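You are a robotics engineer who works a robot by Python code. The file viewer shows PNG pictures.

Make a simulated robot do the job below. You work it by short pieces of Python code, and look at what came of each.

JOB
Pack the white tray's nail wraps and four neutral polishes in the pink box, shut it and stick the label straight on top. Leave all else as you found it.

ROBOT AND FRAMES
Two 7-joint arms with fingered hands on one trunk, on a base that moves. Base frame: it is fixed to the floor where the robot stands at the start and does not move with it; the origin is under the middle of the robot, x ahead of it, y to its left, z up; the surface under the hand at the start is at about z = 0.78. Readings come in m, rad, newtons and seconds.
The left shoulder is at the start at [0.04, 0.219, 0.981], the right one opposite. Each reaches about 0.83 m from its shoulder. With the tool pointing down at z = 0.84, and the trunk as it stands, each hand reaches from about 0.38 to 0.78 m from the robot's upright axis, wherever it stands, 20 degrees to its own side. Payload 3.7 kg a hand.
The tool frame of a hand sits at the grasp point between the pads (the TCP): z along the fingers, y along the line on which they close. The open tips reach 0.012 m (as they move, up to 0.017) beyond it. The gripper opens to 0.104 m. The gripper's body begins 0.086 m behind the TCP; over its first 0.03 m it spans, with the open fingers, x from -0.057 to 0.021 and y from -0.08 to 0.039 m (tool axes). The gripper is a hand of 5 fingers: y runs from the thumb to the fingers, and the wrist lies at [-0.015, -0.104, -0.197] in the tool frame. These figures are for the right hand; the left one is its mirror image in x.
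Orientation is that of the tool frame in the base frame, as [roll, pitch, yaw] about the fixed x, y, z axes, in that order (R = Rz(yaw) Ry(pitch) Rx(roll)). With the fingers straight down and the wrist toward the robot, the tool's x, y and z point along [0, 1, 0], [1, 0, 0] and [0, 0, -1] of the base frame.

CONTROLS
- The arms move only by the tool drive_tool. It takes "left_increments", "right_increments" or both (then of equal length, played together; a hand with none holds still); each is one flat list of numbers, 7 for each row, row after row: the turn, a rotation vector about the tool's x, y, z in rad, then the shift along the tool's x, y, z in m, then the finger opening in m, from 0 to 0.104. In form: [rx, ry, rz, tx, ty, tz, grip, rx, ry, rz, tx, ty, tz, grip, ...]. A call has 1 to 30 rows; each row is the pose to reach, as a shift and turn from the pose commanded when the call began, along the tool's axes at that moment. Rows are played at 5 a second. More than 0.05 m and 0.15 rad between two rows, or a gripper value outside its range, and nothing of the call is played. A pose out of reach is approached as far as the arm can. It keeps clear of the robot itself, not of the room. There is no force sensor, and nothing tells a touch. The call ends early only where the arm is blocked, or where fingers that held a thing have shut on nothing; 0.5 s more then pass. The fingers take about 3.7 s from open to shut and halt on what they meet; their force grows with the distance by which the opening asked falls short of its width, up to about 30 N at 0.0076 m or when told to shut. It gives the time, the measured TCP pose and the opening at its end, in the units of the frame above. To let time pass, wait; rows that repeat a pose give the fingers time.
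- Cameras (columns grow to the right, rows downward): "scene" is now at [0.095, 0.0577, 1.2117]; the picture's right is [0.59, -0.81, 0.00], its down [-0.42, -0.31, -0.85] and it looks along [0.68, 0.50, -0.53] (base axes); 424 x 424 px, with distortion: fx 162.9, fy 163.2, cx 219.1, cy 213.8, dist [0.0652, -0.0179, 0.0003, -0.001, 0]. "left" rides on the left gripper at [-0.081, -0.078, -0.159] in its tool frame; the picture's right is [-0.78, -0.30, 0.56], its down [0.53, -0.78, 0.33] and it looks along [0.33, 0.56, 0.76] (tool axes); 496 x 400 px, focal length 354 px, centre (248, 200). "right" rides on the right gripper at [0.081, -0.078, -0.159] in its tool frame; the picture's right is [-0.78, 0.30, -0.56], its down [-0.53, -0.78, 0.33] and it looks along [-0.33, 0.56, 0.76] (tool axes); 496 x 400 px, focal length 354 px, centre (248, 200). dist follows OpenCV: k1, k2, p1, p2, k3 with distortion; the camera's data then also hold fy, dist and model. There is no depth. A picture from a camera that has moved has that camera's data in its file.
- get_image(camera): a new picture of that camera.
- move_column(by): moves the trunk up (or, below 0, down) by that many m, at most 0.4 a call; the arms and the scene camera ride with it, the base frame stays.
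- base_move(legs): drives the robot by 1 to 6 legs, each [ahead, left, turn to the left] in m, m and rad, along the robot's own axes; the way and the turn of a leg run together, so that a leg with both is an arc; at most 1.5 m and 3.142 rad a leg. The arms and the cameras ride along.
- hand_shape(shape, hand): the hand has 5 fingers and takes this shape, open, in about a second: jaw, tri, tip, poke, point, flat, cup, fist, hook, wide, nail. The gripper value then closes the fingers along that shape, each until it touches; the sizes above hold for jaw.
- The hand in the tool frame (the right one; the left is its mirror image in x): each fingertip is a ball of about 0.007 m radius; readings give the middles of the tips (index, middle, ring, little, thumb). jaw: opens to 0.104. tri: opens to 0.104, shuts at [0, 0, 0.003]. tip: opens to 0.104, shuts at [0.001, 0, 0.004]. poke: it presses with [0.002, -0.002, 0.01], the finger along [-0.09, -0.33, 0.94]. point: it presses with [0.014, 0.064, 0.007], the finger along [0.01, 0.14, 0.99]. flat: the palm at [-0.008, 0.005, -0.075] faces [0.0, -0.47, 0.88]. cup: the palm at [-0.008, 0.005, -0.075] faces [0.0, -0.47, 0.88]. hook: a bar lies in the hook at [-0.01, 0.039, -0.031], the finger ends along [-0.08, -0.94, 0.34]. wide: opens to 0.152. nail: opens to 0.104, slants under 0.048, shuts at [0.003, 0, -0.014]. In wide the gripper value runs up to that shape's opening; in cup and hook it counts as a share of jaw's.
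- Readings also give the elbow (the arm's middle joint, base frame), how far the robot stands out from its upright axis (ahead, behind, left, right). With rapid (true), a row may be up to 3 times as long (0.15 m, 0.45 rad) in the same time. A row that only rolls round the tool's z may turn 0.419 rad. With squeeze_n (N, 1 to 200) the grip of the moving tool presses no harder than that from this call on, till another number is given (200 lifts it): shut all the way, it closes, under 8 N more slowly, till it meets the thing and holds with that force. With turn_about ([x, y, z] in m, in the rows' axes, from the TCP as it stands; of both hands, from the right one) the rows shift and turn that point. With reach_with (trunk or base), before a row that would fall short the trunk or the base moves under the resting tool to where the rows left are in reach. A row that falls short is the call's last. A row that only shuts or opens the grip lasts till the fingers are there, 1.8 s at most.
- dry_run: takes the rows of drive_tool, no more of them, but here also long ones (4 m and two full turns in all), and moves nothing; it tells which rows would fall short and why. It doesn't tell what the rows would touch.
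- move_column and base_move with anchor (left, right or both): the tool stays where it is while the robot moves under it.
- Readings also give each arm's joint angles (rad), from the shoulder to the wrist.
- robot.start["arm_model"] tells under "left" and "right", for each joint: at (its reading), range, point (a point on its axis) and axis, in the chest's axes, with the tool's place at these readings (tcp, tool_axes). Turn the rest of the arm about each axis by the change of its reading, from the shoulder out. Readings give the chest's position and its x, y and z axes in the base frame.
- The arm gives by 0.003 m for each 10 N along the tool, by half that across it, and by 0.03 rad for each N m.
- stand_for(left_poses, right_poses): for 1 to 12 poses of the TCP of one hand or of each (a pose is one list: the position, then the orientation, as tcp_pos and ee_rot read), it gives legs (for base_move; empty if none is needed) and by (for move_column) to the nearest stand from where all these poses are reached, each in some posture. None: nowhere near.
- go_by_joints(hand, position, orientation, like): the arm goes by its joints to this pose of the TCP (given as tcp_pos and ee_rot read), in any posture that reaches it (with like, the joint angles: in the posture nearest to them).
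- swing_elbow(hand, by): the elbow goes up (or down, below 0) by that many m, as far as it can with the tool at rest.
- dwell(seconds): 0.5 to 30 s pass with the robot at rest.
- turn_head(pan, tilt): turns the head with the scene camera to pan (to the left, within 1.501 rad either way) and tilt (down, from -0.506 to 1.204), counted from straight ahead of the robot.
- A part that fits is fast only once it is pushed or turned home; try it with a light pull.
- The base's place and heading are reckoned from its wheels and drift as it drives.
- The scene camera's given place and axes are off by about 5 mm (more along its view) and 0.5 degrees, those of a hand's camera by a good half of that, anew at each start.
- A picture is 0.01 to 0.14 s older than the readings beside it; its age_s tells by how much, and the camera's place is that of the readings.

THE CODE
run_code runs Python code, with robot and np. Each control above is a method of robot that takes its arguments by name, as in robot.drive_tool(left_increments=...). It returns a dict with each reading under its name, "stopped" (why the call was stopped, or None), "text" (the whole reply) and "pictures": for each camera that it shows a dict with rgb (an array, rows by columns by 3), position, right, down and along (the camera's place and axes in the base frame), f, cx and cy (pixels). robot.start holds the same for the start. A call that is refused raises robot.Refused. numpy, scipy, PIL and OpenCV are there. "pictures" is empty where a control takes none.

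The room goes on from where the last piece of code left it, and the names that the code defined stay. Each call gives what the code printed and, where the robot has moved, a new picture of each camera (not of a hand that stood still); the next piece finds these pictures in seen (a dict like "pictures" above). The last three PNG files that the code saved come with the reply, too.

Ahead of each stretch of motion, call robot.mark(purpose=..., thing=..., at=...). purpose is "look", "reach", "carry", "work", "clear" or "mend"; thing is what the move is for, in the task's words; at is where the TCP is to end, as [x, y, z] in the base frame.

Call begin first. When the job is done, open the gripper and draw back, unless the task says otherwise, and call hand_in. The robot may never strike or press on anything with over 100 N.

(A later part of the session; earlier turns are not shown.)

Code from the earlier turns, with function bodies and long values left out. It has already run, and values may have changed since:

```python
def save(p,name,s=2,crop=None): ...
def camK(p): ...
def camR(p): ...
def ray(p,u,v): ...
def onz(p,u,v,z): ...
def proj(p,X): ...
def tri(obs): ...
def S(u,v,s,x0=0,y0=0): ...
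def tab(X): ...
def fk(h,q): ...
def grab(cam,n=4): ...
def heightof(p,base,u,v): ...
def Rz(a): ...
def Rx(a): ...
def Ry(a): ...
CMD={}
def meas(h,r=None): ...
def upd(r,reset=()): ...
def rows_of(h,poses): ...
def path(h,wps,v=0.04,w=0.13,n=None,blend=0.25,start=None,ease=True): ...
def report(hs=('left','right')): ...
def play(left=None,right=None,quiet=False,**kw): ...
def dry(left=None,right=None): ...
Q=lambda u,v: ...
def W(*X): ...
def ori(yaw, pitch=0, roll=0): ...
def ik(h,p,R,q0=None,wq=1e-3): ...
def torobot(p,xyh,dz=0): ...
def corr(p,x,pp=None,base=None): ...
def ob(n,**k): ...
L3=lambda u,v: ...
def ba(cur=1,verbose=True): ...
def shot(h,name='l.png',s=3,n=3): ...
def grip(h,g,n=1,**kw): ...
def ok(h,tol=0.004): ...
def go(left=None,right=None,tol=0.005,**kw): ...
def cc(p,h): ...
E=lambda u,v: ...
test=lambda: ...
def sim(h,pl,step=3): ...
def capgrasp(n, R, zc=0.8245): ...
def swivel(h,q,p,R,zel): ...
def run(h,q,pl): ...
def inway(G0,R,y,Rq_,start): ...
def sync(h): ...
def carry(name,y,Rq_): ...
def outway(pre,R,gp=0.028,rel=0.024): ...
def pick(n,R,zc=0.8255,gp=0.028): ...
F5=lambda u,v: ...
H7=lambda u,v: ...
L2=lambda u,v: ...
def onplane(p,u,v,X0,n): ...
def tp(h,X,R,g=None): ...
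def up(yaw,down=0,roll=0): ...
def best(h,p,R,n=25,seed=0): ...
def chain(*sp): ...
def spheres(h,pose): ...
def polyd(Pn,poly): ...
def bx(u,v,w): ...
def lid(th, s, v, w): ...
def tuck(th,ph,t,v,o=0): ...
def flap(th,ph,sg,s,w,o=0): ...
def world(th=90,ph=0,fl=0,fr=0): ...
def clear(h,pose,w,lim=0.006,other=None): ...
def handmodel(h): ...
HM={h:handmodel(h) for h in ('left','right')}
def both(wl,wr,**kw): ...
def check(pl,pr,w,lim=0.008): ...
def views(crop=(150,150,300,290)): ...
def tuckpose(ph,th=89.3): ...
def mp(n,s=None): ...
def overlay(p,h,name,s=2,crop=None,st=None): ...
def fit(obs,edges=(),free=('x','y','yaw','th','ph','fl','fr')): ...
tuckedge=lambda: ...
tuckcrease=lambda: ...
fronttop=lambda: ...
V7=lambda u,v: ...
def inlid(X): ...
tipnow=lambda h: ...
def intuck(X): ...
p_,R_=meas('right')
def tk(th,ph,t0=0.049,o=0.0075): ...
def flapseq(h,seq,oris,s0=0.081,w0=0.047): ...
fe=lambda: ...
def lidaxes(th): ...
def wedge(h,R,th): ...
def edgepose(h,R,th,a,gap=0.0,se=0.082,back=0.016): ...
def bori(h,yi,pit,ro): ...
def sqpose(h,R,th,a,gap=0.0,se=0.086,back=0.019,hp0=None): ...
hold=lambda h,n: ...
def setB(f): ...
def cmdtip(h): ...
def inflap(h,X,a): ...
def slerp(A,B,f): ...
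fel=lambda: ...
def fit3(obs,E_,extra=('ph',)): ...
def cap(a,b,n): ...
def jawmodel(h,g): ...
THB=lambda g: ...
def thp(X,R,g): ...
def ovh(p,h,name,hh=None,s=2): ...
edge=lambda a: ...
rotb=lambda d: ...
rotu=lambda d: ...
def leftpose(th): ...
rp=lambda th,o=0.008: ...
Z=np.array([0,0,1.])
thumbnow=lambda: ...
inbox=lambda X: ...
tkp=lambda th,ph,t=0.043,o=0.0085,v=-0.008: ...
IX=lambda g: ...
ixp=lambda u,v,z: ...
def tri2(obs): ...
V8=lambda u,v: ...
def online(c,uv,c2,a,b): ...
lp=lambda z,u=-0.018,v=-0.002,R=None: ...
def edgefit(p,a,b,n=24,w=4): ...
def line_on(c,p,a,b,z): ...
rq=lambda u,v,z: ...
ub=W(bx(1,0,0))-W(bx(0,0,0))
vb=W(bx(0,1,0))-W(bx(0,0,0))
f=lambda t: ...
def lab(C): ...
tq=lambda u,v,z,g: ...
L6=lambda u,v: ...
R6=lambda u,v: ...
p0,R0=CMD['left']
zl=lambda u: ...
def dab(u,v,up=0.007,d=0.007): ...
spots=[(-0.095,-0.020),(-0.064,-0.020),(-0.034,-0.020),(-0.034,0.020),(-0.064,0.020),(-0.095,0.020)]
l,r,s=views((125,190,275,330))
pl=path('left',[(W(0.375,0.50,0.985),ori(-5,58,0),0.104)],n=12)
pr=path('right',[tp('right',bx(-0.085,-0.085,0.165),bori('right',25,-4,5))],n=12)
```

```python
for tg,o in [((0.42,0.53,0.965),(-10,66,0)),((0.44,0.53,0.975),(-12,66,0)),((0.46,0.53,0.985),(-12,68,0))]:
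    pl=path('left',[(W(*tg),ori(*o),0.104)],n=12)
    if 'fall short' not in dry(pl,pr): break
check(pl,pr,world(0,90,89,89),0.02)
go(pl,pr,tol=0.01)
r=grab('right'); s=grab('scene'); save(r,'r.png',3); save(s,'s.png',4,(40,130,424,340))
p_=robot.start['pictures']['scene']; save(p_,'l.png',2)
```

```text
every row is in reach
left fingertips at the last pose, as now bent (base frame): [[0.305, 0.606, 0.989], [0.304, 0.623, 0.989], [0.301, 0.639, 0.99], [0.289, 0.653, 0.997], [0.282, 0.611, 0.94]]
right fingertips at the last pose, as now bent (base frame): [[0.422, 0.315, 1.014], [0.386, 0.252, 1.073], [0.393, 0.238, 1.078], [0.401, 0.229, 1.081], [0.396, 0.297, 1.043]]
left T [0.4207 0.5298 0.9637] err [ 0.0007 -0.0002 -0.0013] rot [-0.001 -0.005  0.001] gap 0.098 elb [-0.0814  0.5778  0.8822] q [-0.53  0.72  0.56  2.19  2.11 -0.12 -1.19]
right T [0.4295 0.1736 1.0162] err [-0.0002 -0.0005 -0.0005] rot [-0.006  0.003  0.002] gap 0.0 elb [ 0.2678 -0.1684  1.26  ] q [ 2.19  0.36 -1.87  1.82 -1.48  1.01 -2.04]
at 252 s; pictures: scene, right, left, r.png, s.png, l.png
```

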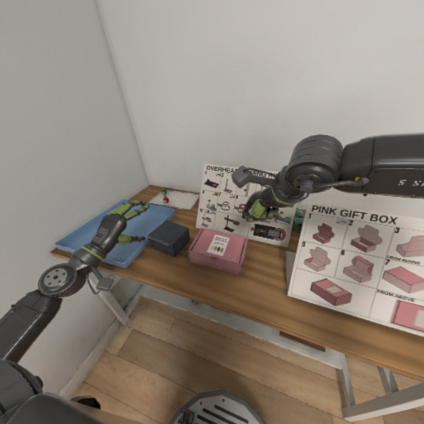

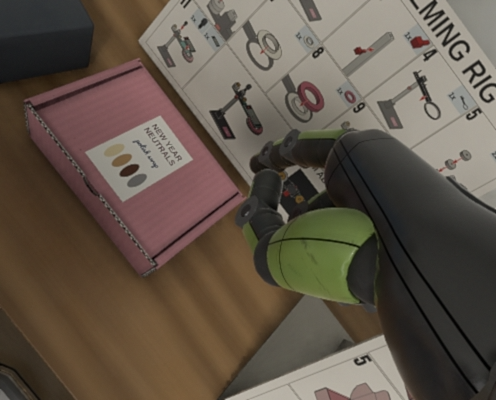

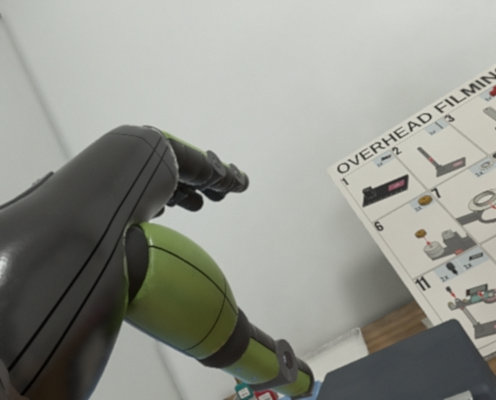

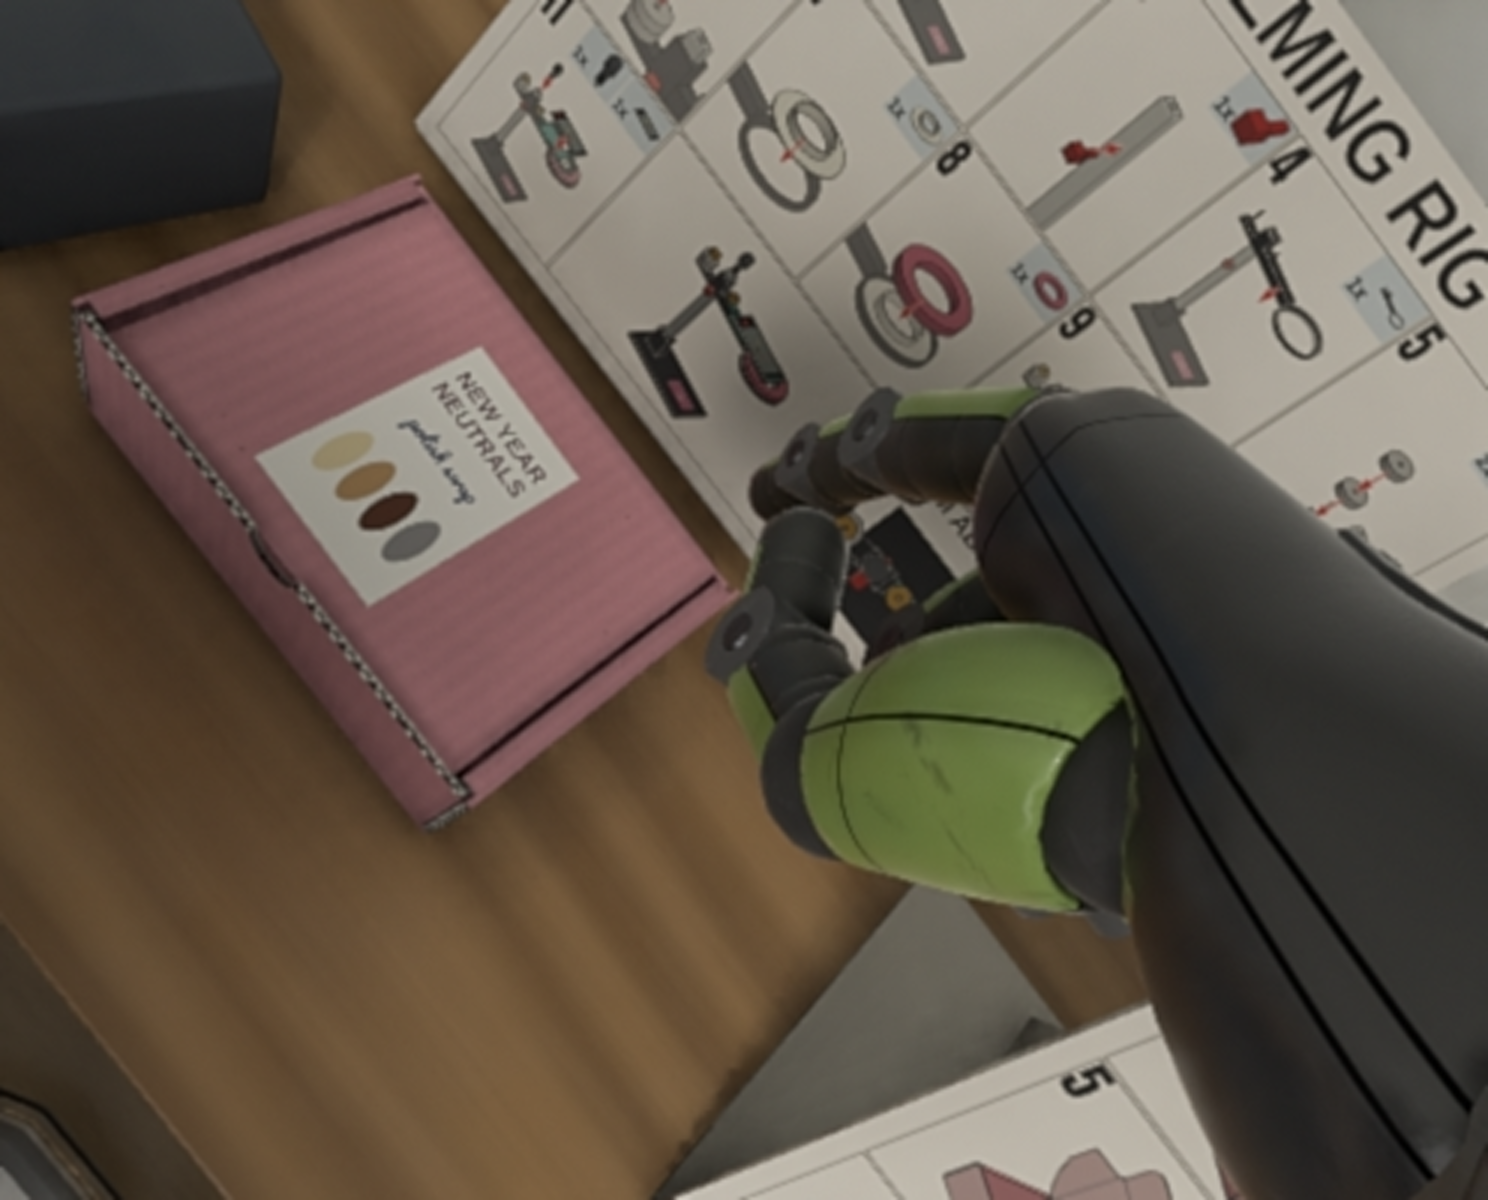

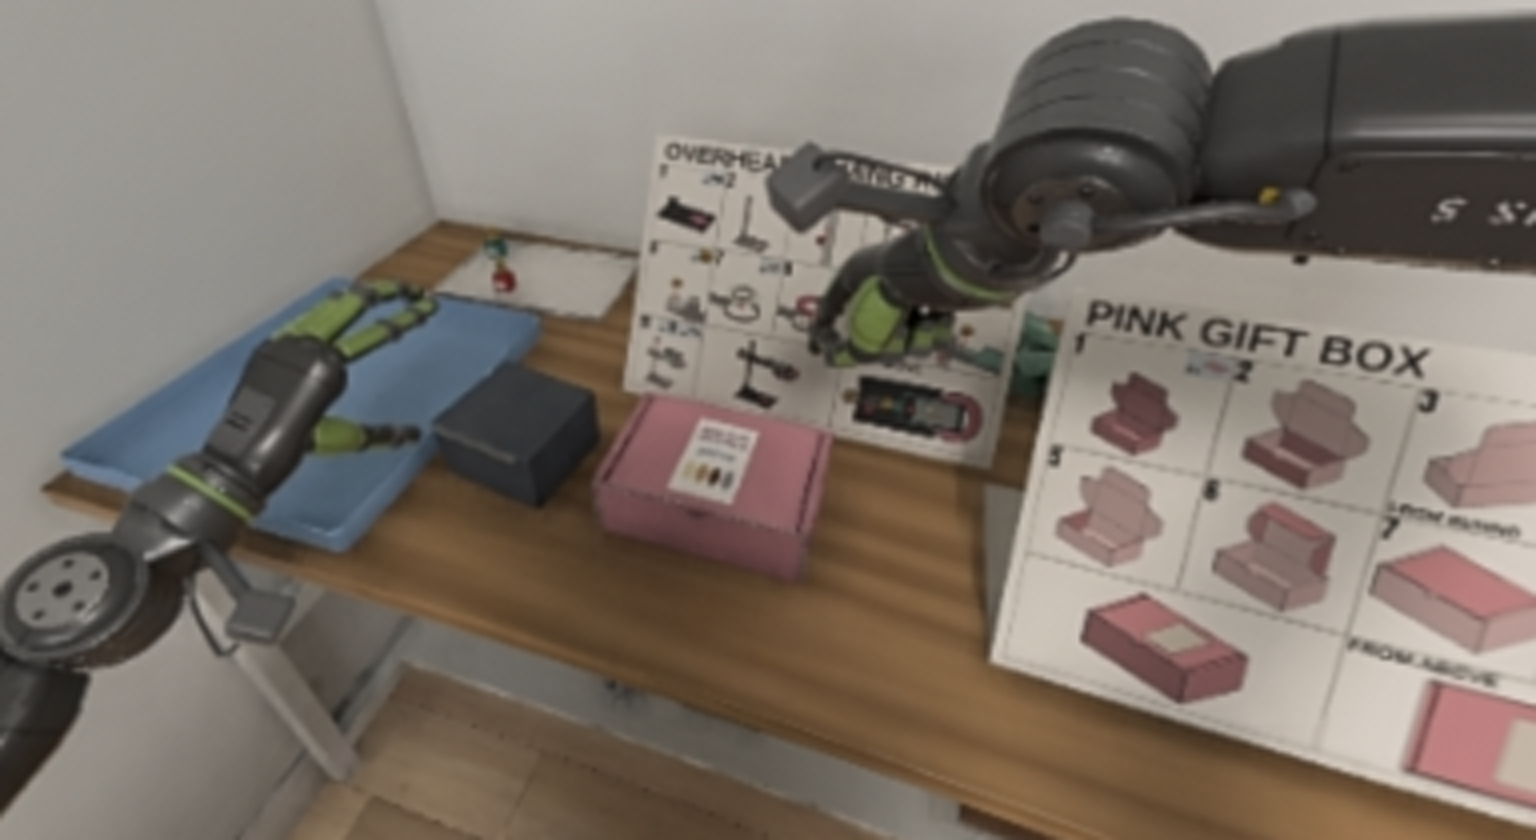

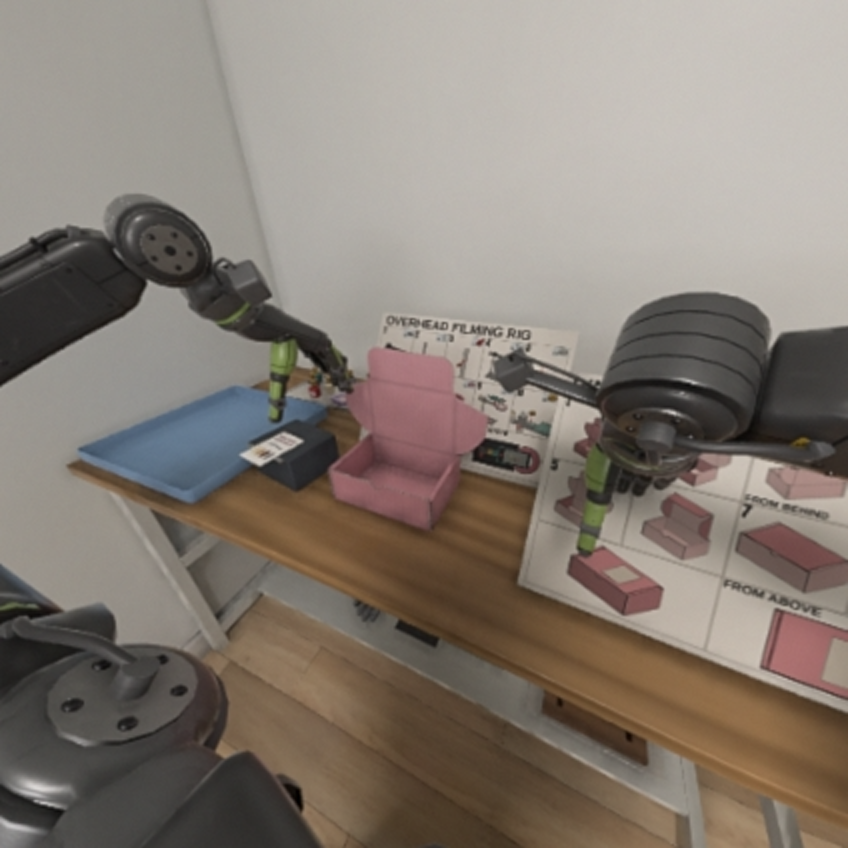

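```python
from PIL import Image
for cam in ['scene','right','left']:
    rr = robot.get_image(camera=cam)
    p = rr['pictures'][cam]
    im = Image.fromarray(p['rgb'].astype('uint8'))
    im = im.resize((im.width*3, im.height*3), Image.LANCZOS)
    im.save(f'final_{cam}.png')
print(rr['text'])
```

```text
taken
at 255 s; pictures: final_scene.png, final_right.png, final_left.png
```

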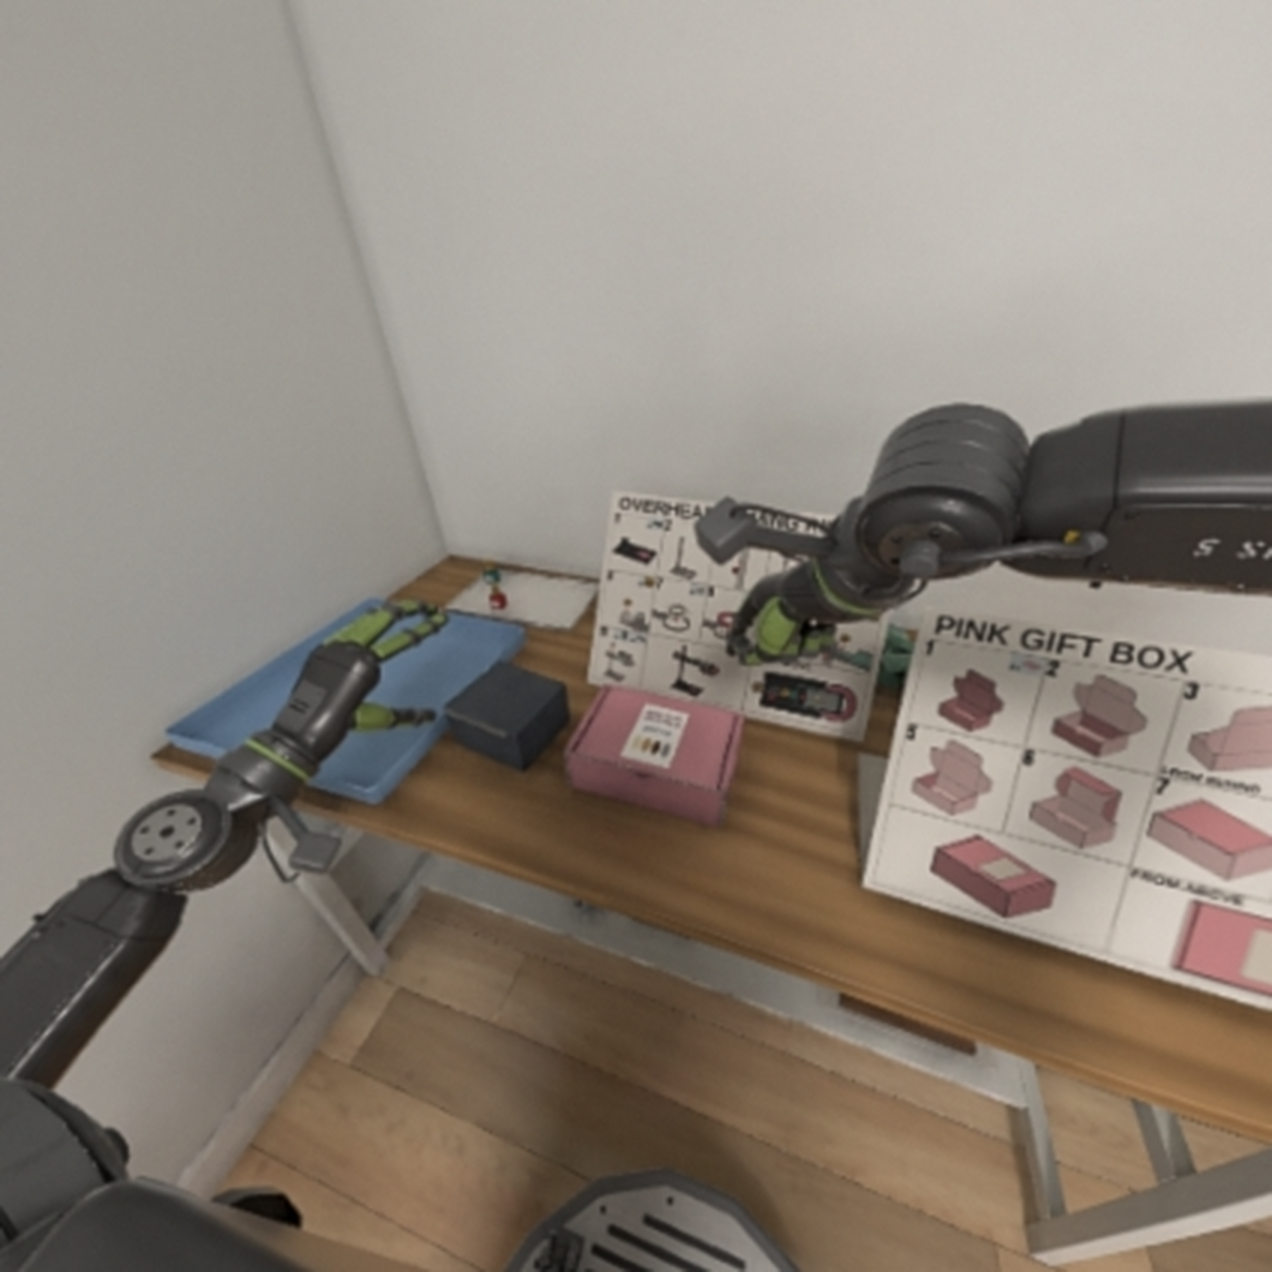

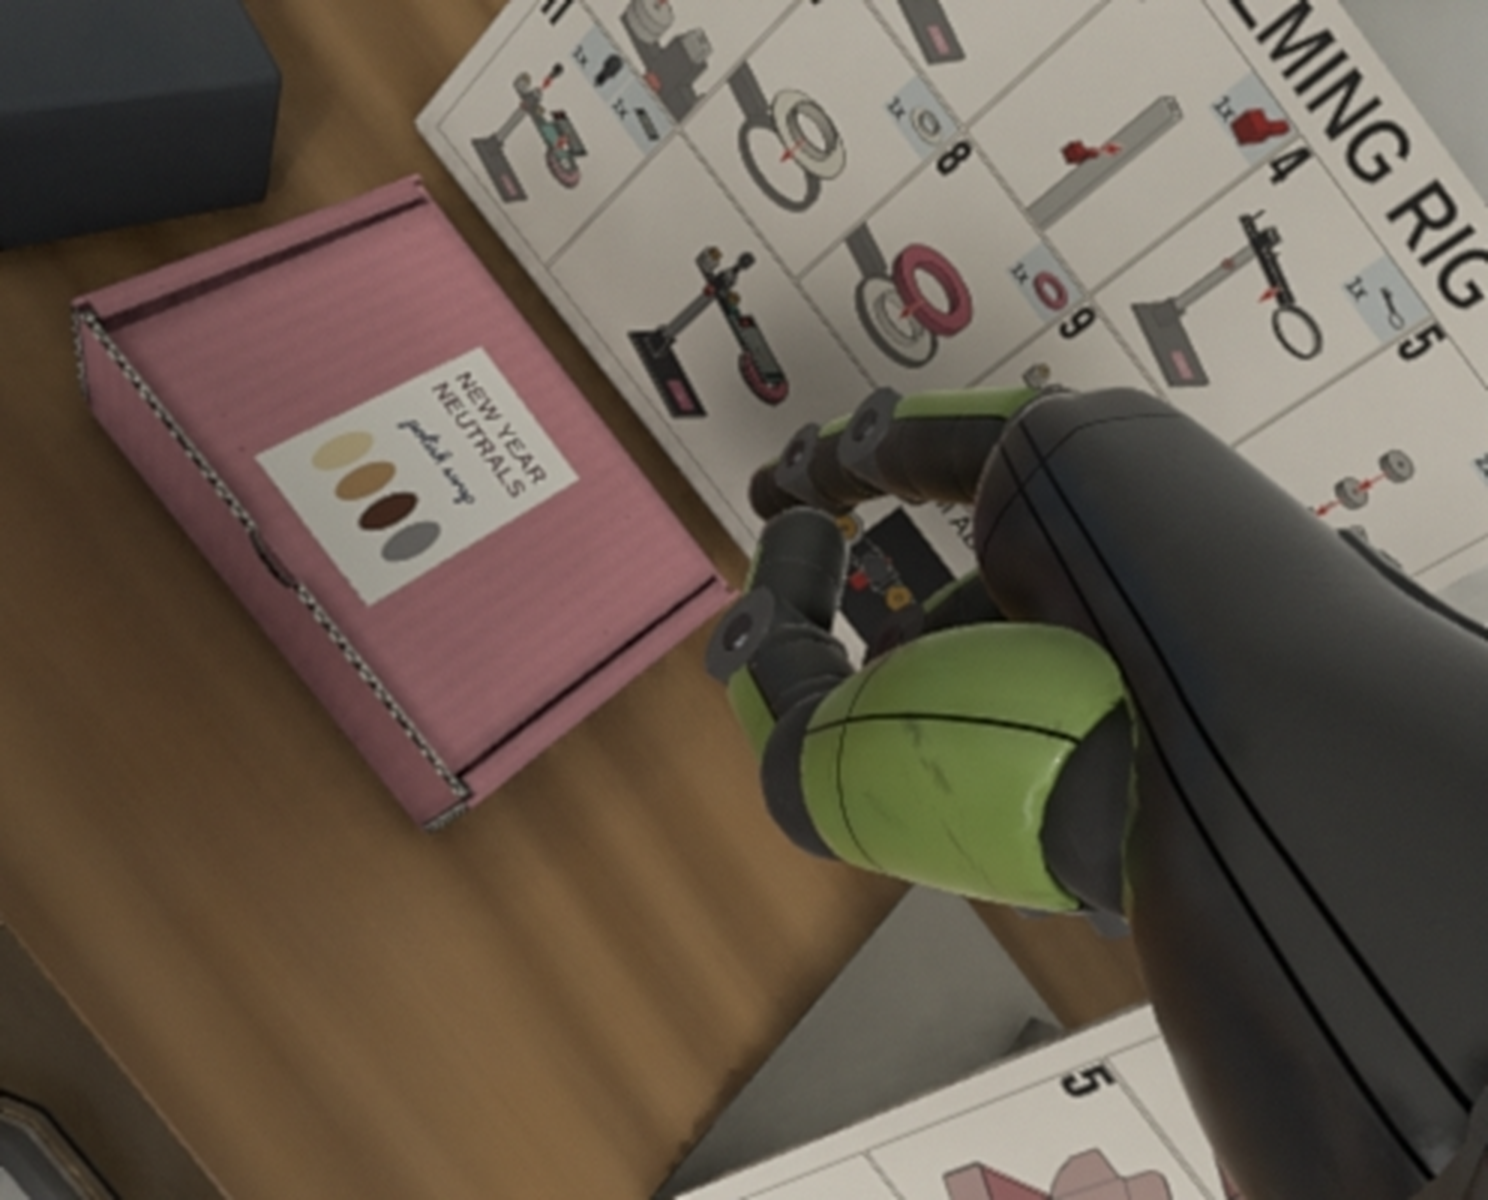

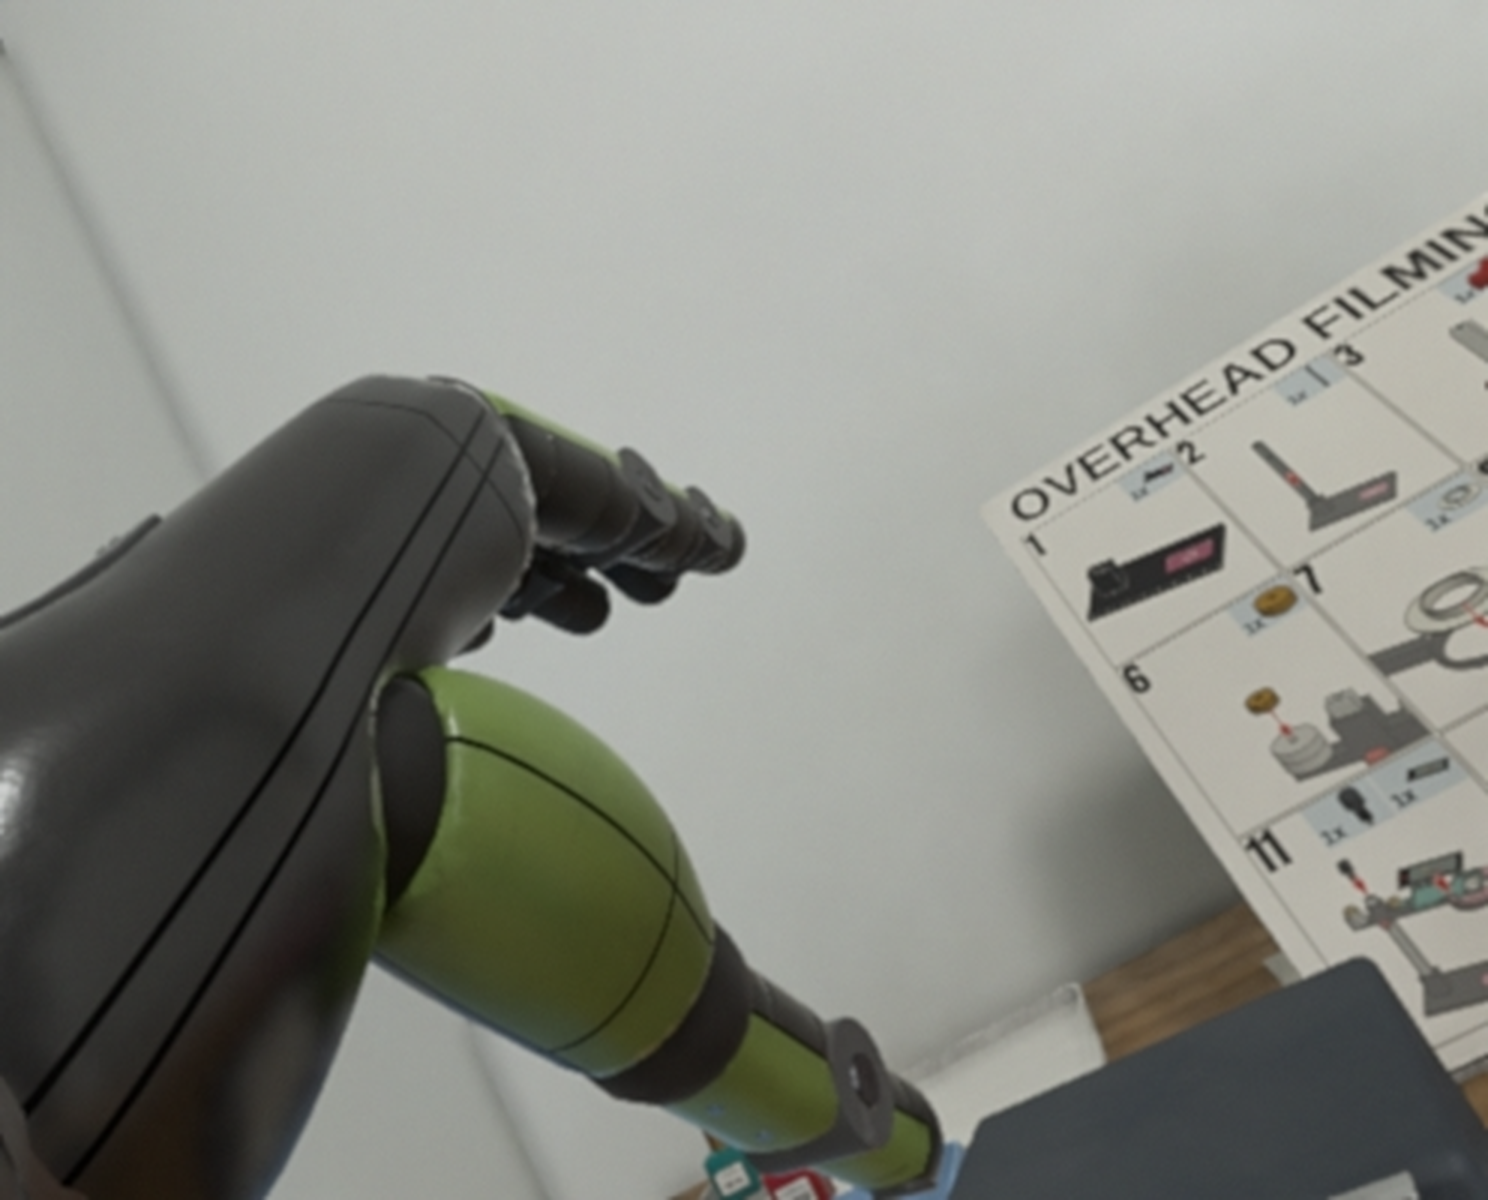

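```python
pr = robot.get_image(camera='right')['pictures']['right']
def bp(p,u,v,z):
    u=(u+0.5)/3-0.5; v=(v+0.5)/3-0.5
    d=np.array(p['along'])+np.array(p['right'])*(u-p['cx'])/p['f']+np.array(p['down'])*(v-p['cy'])/p['f']
    o=np.array(p['position']); return o+d*(z-o[2])/d[2]
lab=[bp(pr,*q,0.85) for q in [(255,456),(481,346),(579,479),(368,607)]]
box=[bp(pr,*q,0.853) for q in [(72,303),(418,175),(738,592),(472,805)]]
def angs(c):
    out=[]
    for i in range(4):
        d=c[(i+1)%4]-c[i]; out.append((round(np.degrees(np.arctan2(d[1],d[0])),1), round(np.linalg.norm(d),4)))
    return out
print('label',angs(lab),np.mean(lab,0).round(4))
print('box',angs(box),np.mean(box,0).round(4))
```

```text
label [(np.float64(12.0), np.float64(0.092)), (np.float64(-79.2), np.float64(0.0606)), (np.float64(-168.4), np.float64(0.0919)), (np.float64(100.9), np.float64(0.06))] [0.424  0.4009 0.85  ]
box [(np.float64(12.6), np.float64(0.1304)), (np.float64(-77.7), np.float64(0.1972)), (np.float64(-167.7), np.float64(0.1294)), (np.float64(102.6), np.float64(0.1966))] [0.428  0.4002 0.853 ]
at 257 s; pictures: none, as the robot has not moved
```

```python
try:
    st = robot.dry_run(right_increments=[0,0,0,0,0,0,0.104])
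    print(st['text'][:300])
except Exception as e:
    print('dry', e)
pr = robot.get_image(camera='right')['pictures']['right']
Rc = np.array([pr['right'],pr['down'],pr['along']]).T
Rt = Rc @ np.linalg.inv(np.array([[-0.78,0.30,-0.56],[-0.53,-0.78,0.33],[-0.33,0.56,0.76]]).T)
tcp_now = np.array(pr['position']) - Rt@np.array([0.081,-0.078,-0.159])
print('tcp', tcp_now.round(3))
robot.mark(purpose="clear", thing="pink box", at=[float(x) for x in tcp_now])
res = robot.hand_shape(shape='jaw', hand='right')
print(res['text'][:1200])
```

```text
every row is in reach
right fingertips at the last pose, as now bent (base frame): [[0.422, 0.315, 1.014], [0.386, 0.252, 1.073], [0.393, 0.238, 1.078], [0.401, 0.229, 1.081], [0.396, 0.297, 1.043]]
tcp [0.38  0.265 1.018]
clock: 261.1
left_tcp_pos: [0.2913, 0.6106, 0.9637]
left_ee_rot: [1.985, 0.002, 1.621]
left_finger_gap: 0.0981
left_shape: jaw
left_fingertips: [[-0.0058, 0.0587, 0.0034], [0.0111, 0.0595, 0.004], [0.0278, 0.0599, -0.0007], [0.0428, 0.0571, -0.0188], [0.0, -0.0589, 0.0011]]
left_joint angles: [-0.531, 0.716, 0.562, 2.187, 2.11, -0.122, -1.189]
left_elbow: [-0.2088, 0.5449, 0.8822]
right_tcp_pos: [0.3797, 0.2654, 1.016]
right_ee_rot: [-3.065, -0.085, 2.209]
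right_finger_gap: 0.0916
right_shape: jaw
right_fingertips: [[0.0065, 0.0575, 0.0028], [-0.0113, 0.0498, 0.0041], [-0.0276, 0.0539, 0.002], [-0.0442, 0.0482, -0.0143], [0.0008, -0.0562, 0.0029]]
right_joint angles: [2.187, 0.365, -1.868, 1.815, -1.485, 1.012, -2.044]
right_elbow: [0.2987, -0.1041, 1.26]
trunk travel left (down, up): [-0.327, 0.144]
robot x, y, heading: [-0.0533, 0.1376, 0.225]
stands out: [0.529, 0.386, 0.51, 0.377]
chest position: [-0.0532, 0.1396, 1.0887]
chest axes: [[0.9751, 0.2216, -0.0005], [-0.2216, 0.9751, -0.0015], [0.0002, 0.0015, 1.0]]
head pan, tilt: [0.3, 0.649]
at 261 s; pictures: scene, right
```

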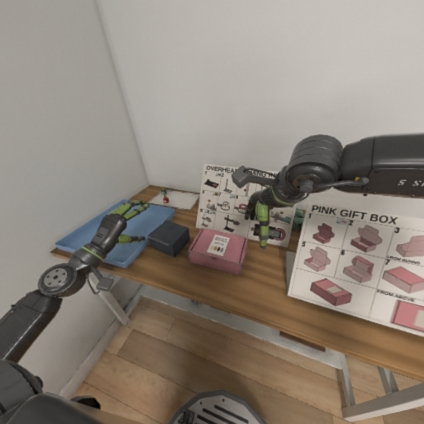

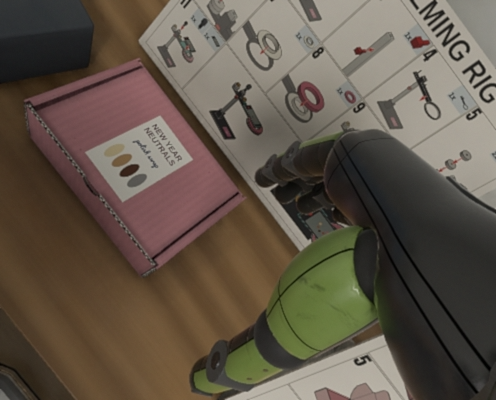

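Request:
hand_in()

```text
Handed in.
```

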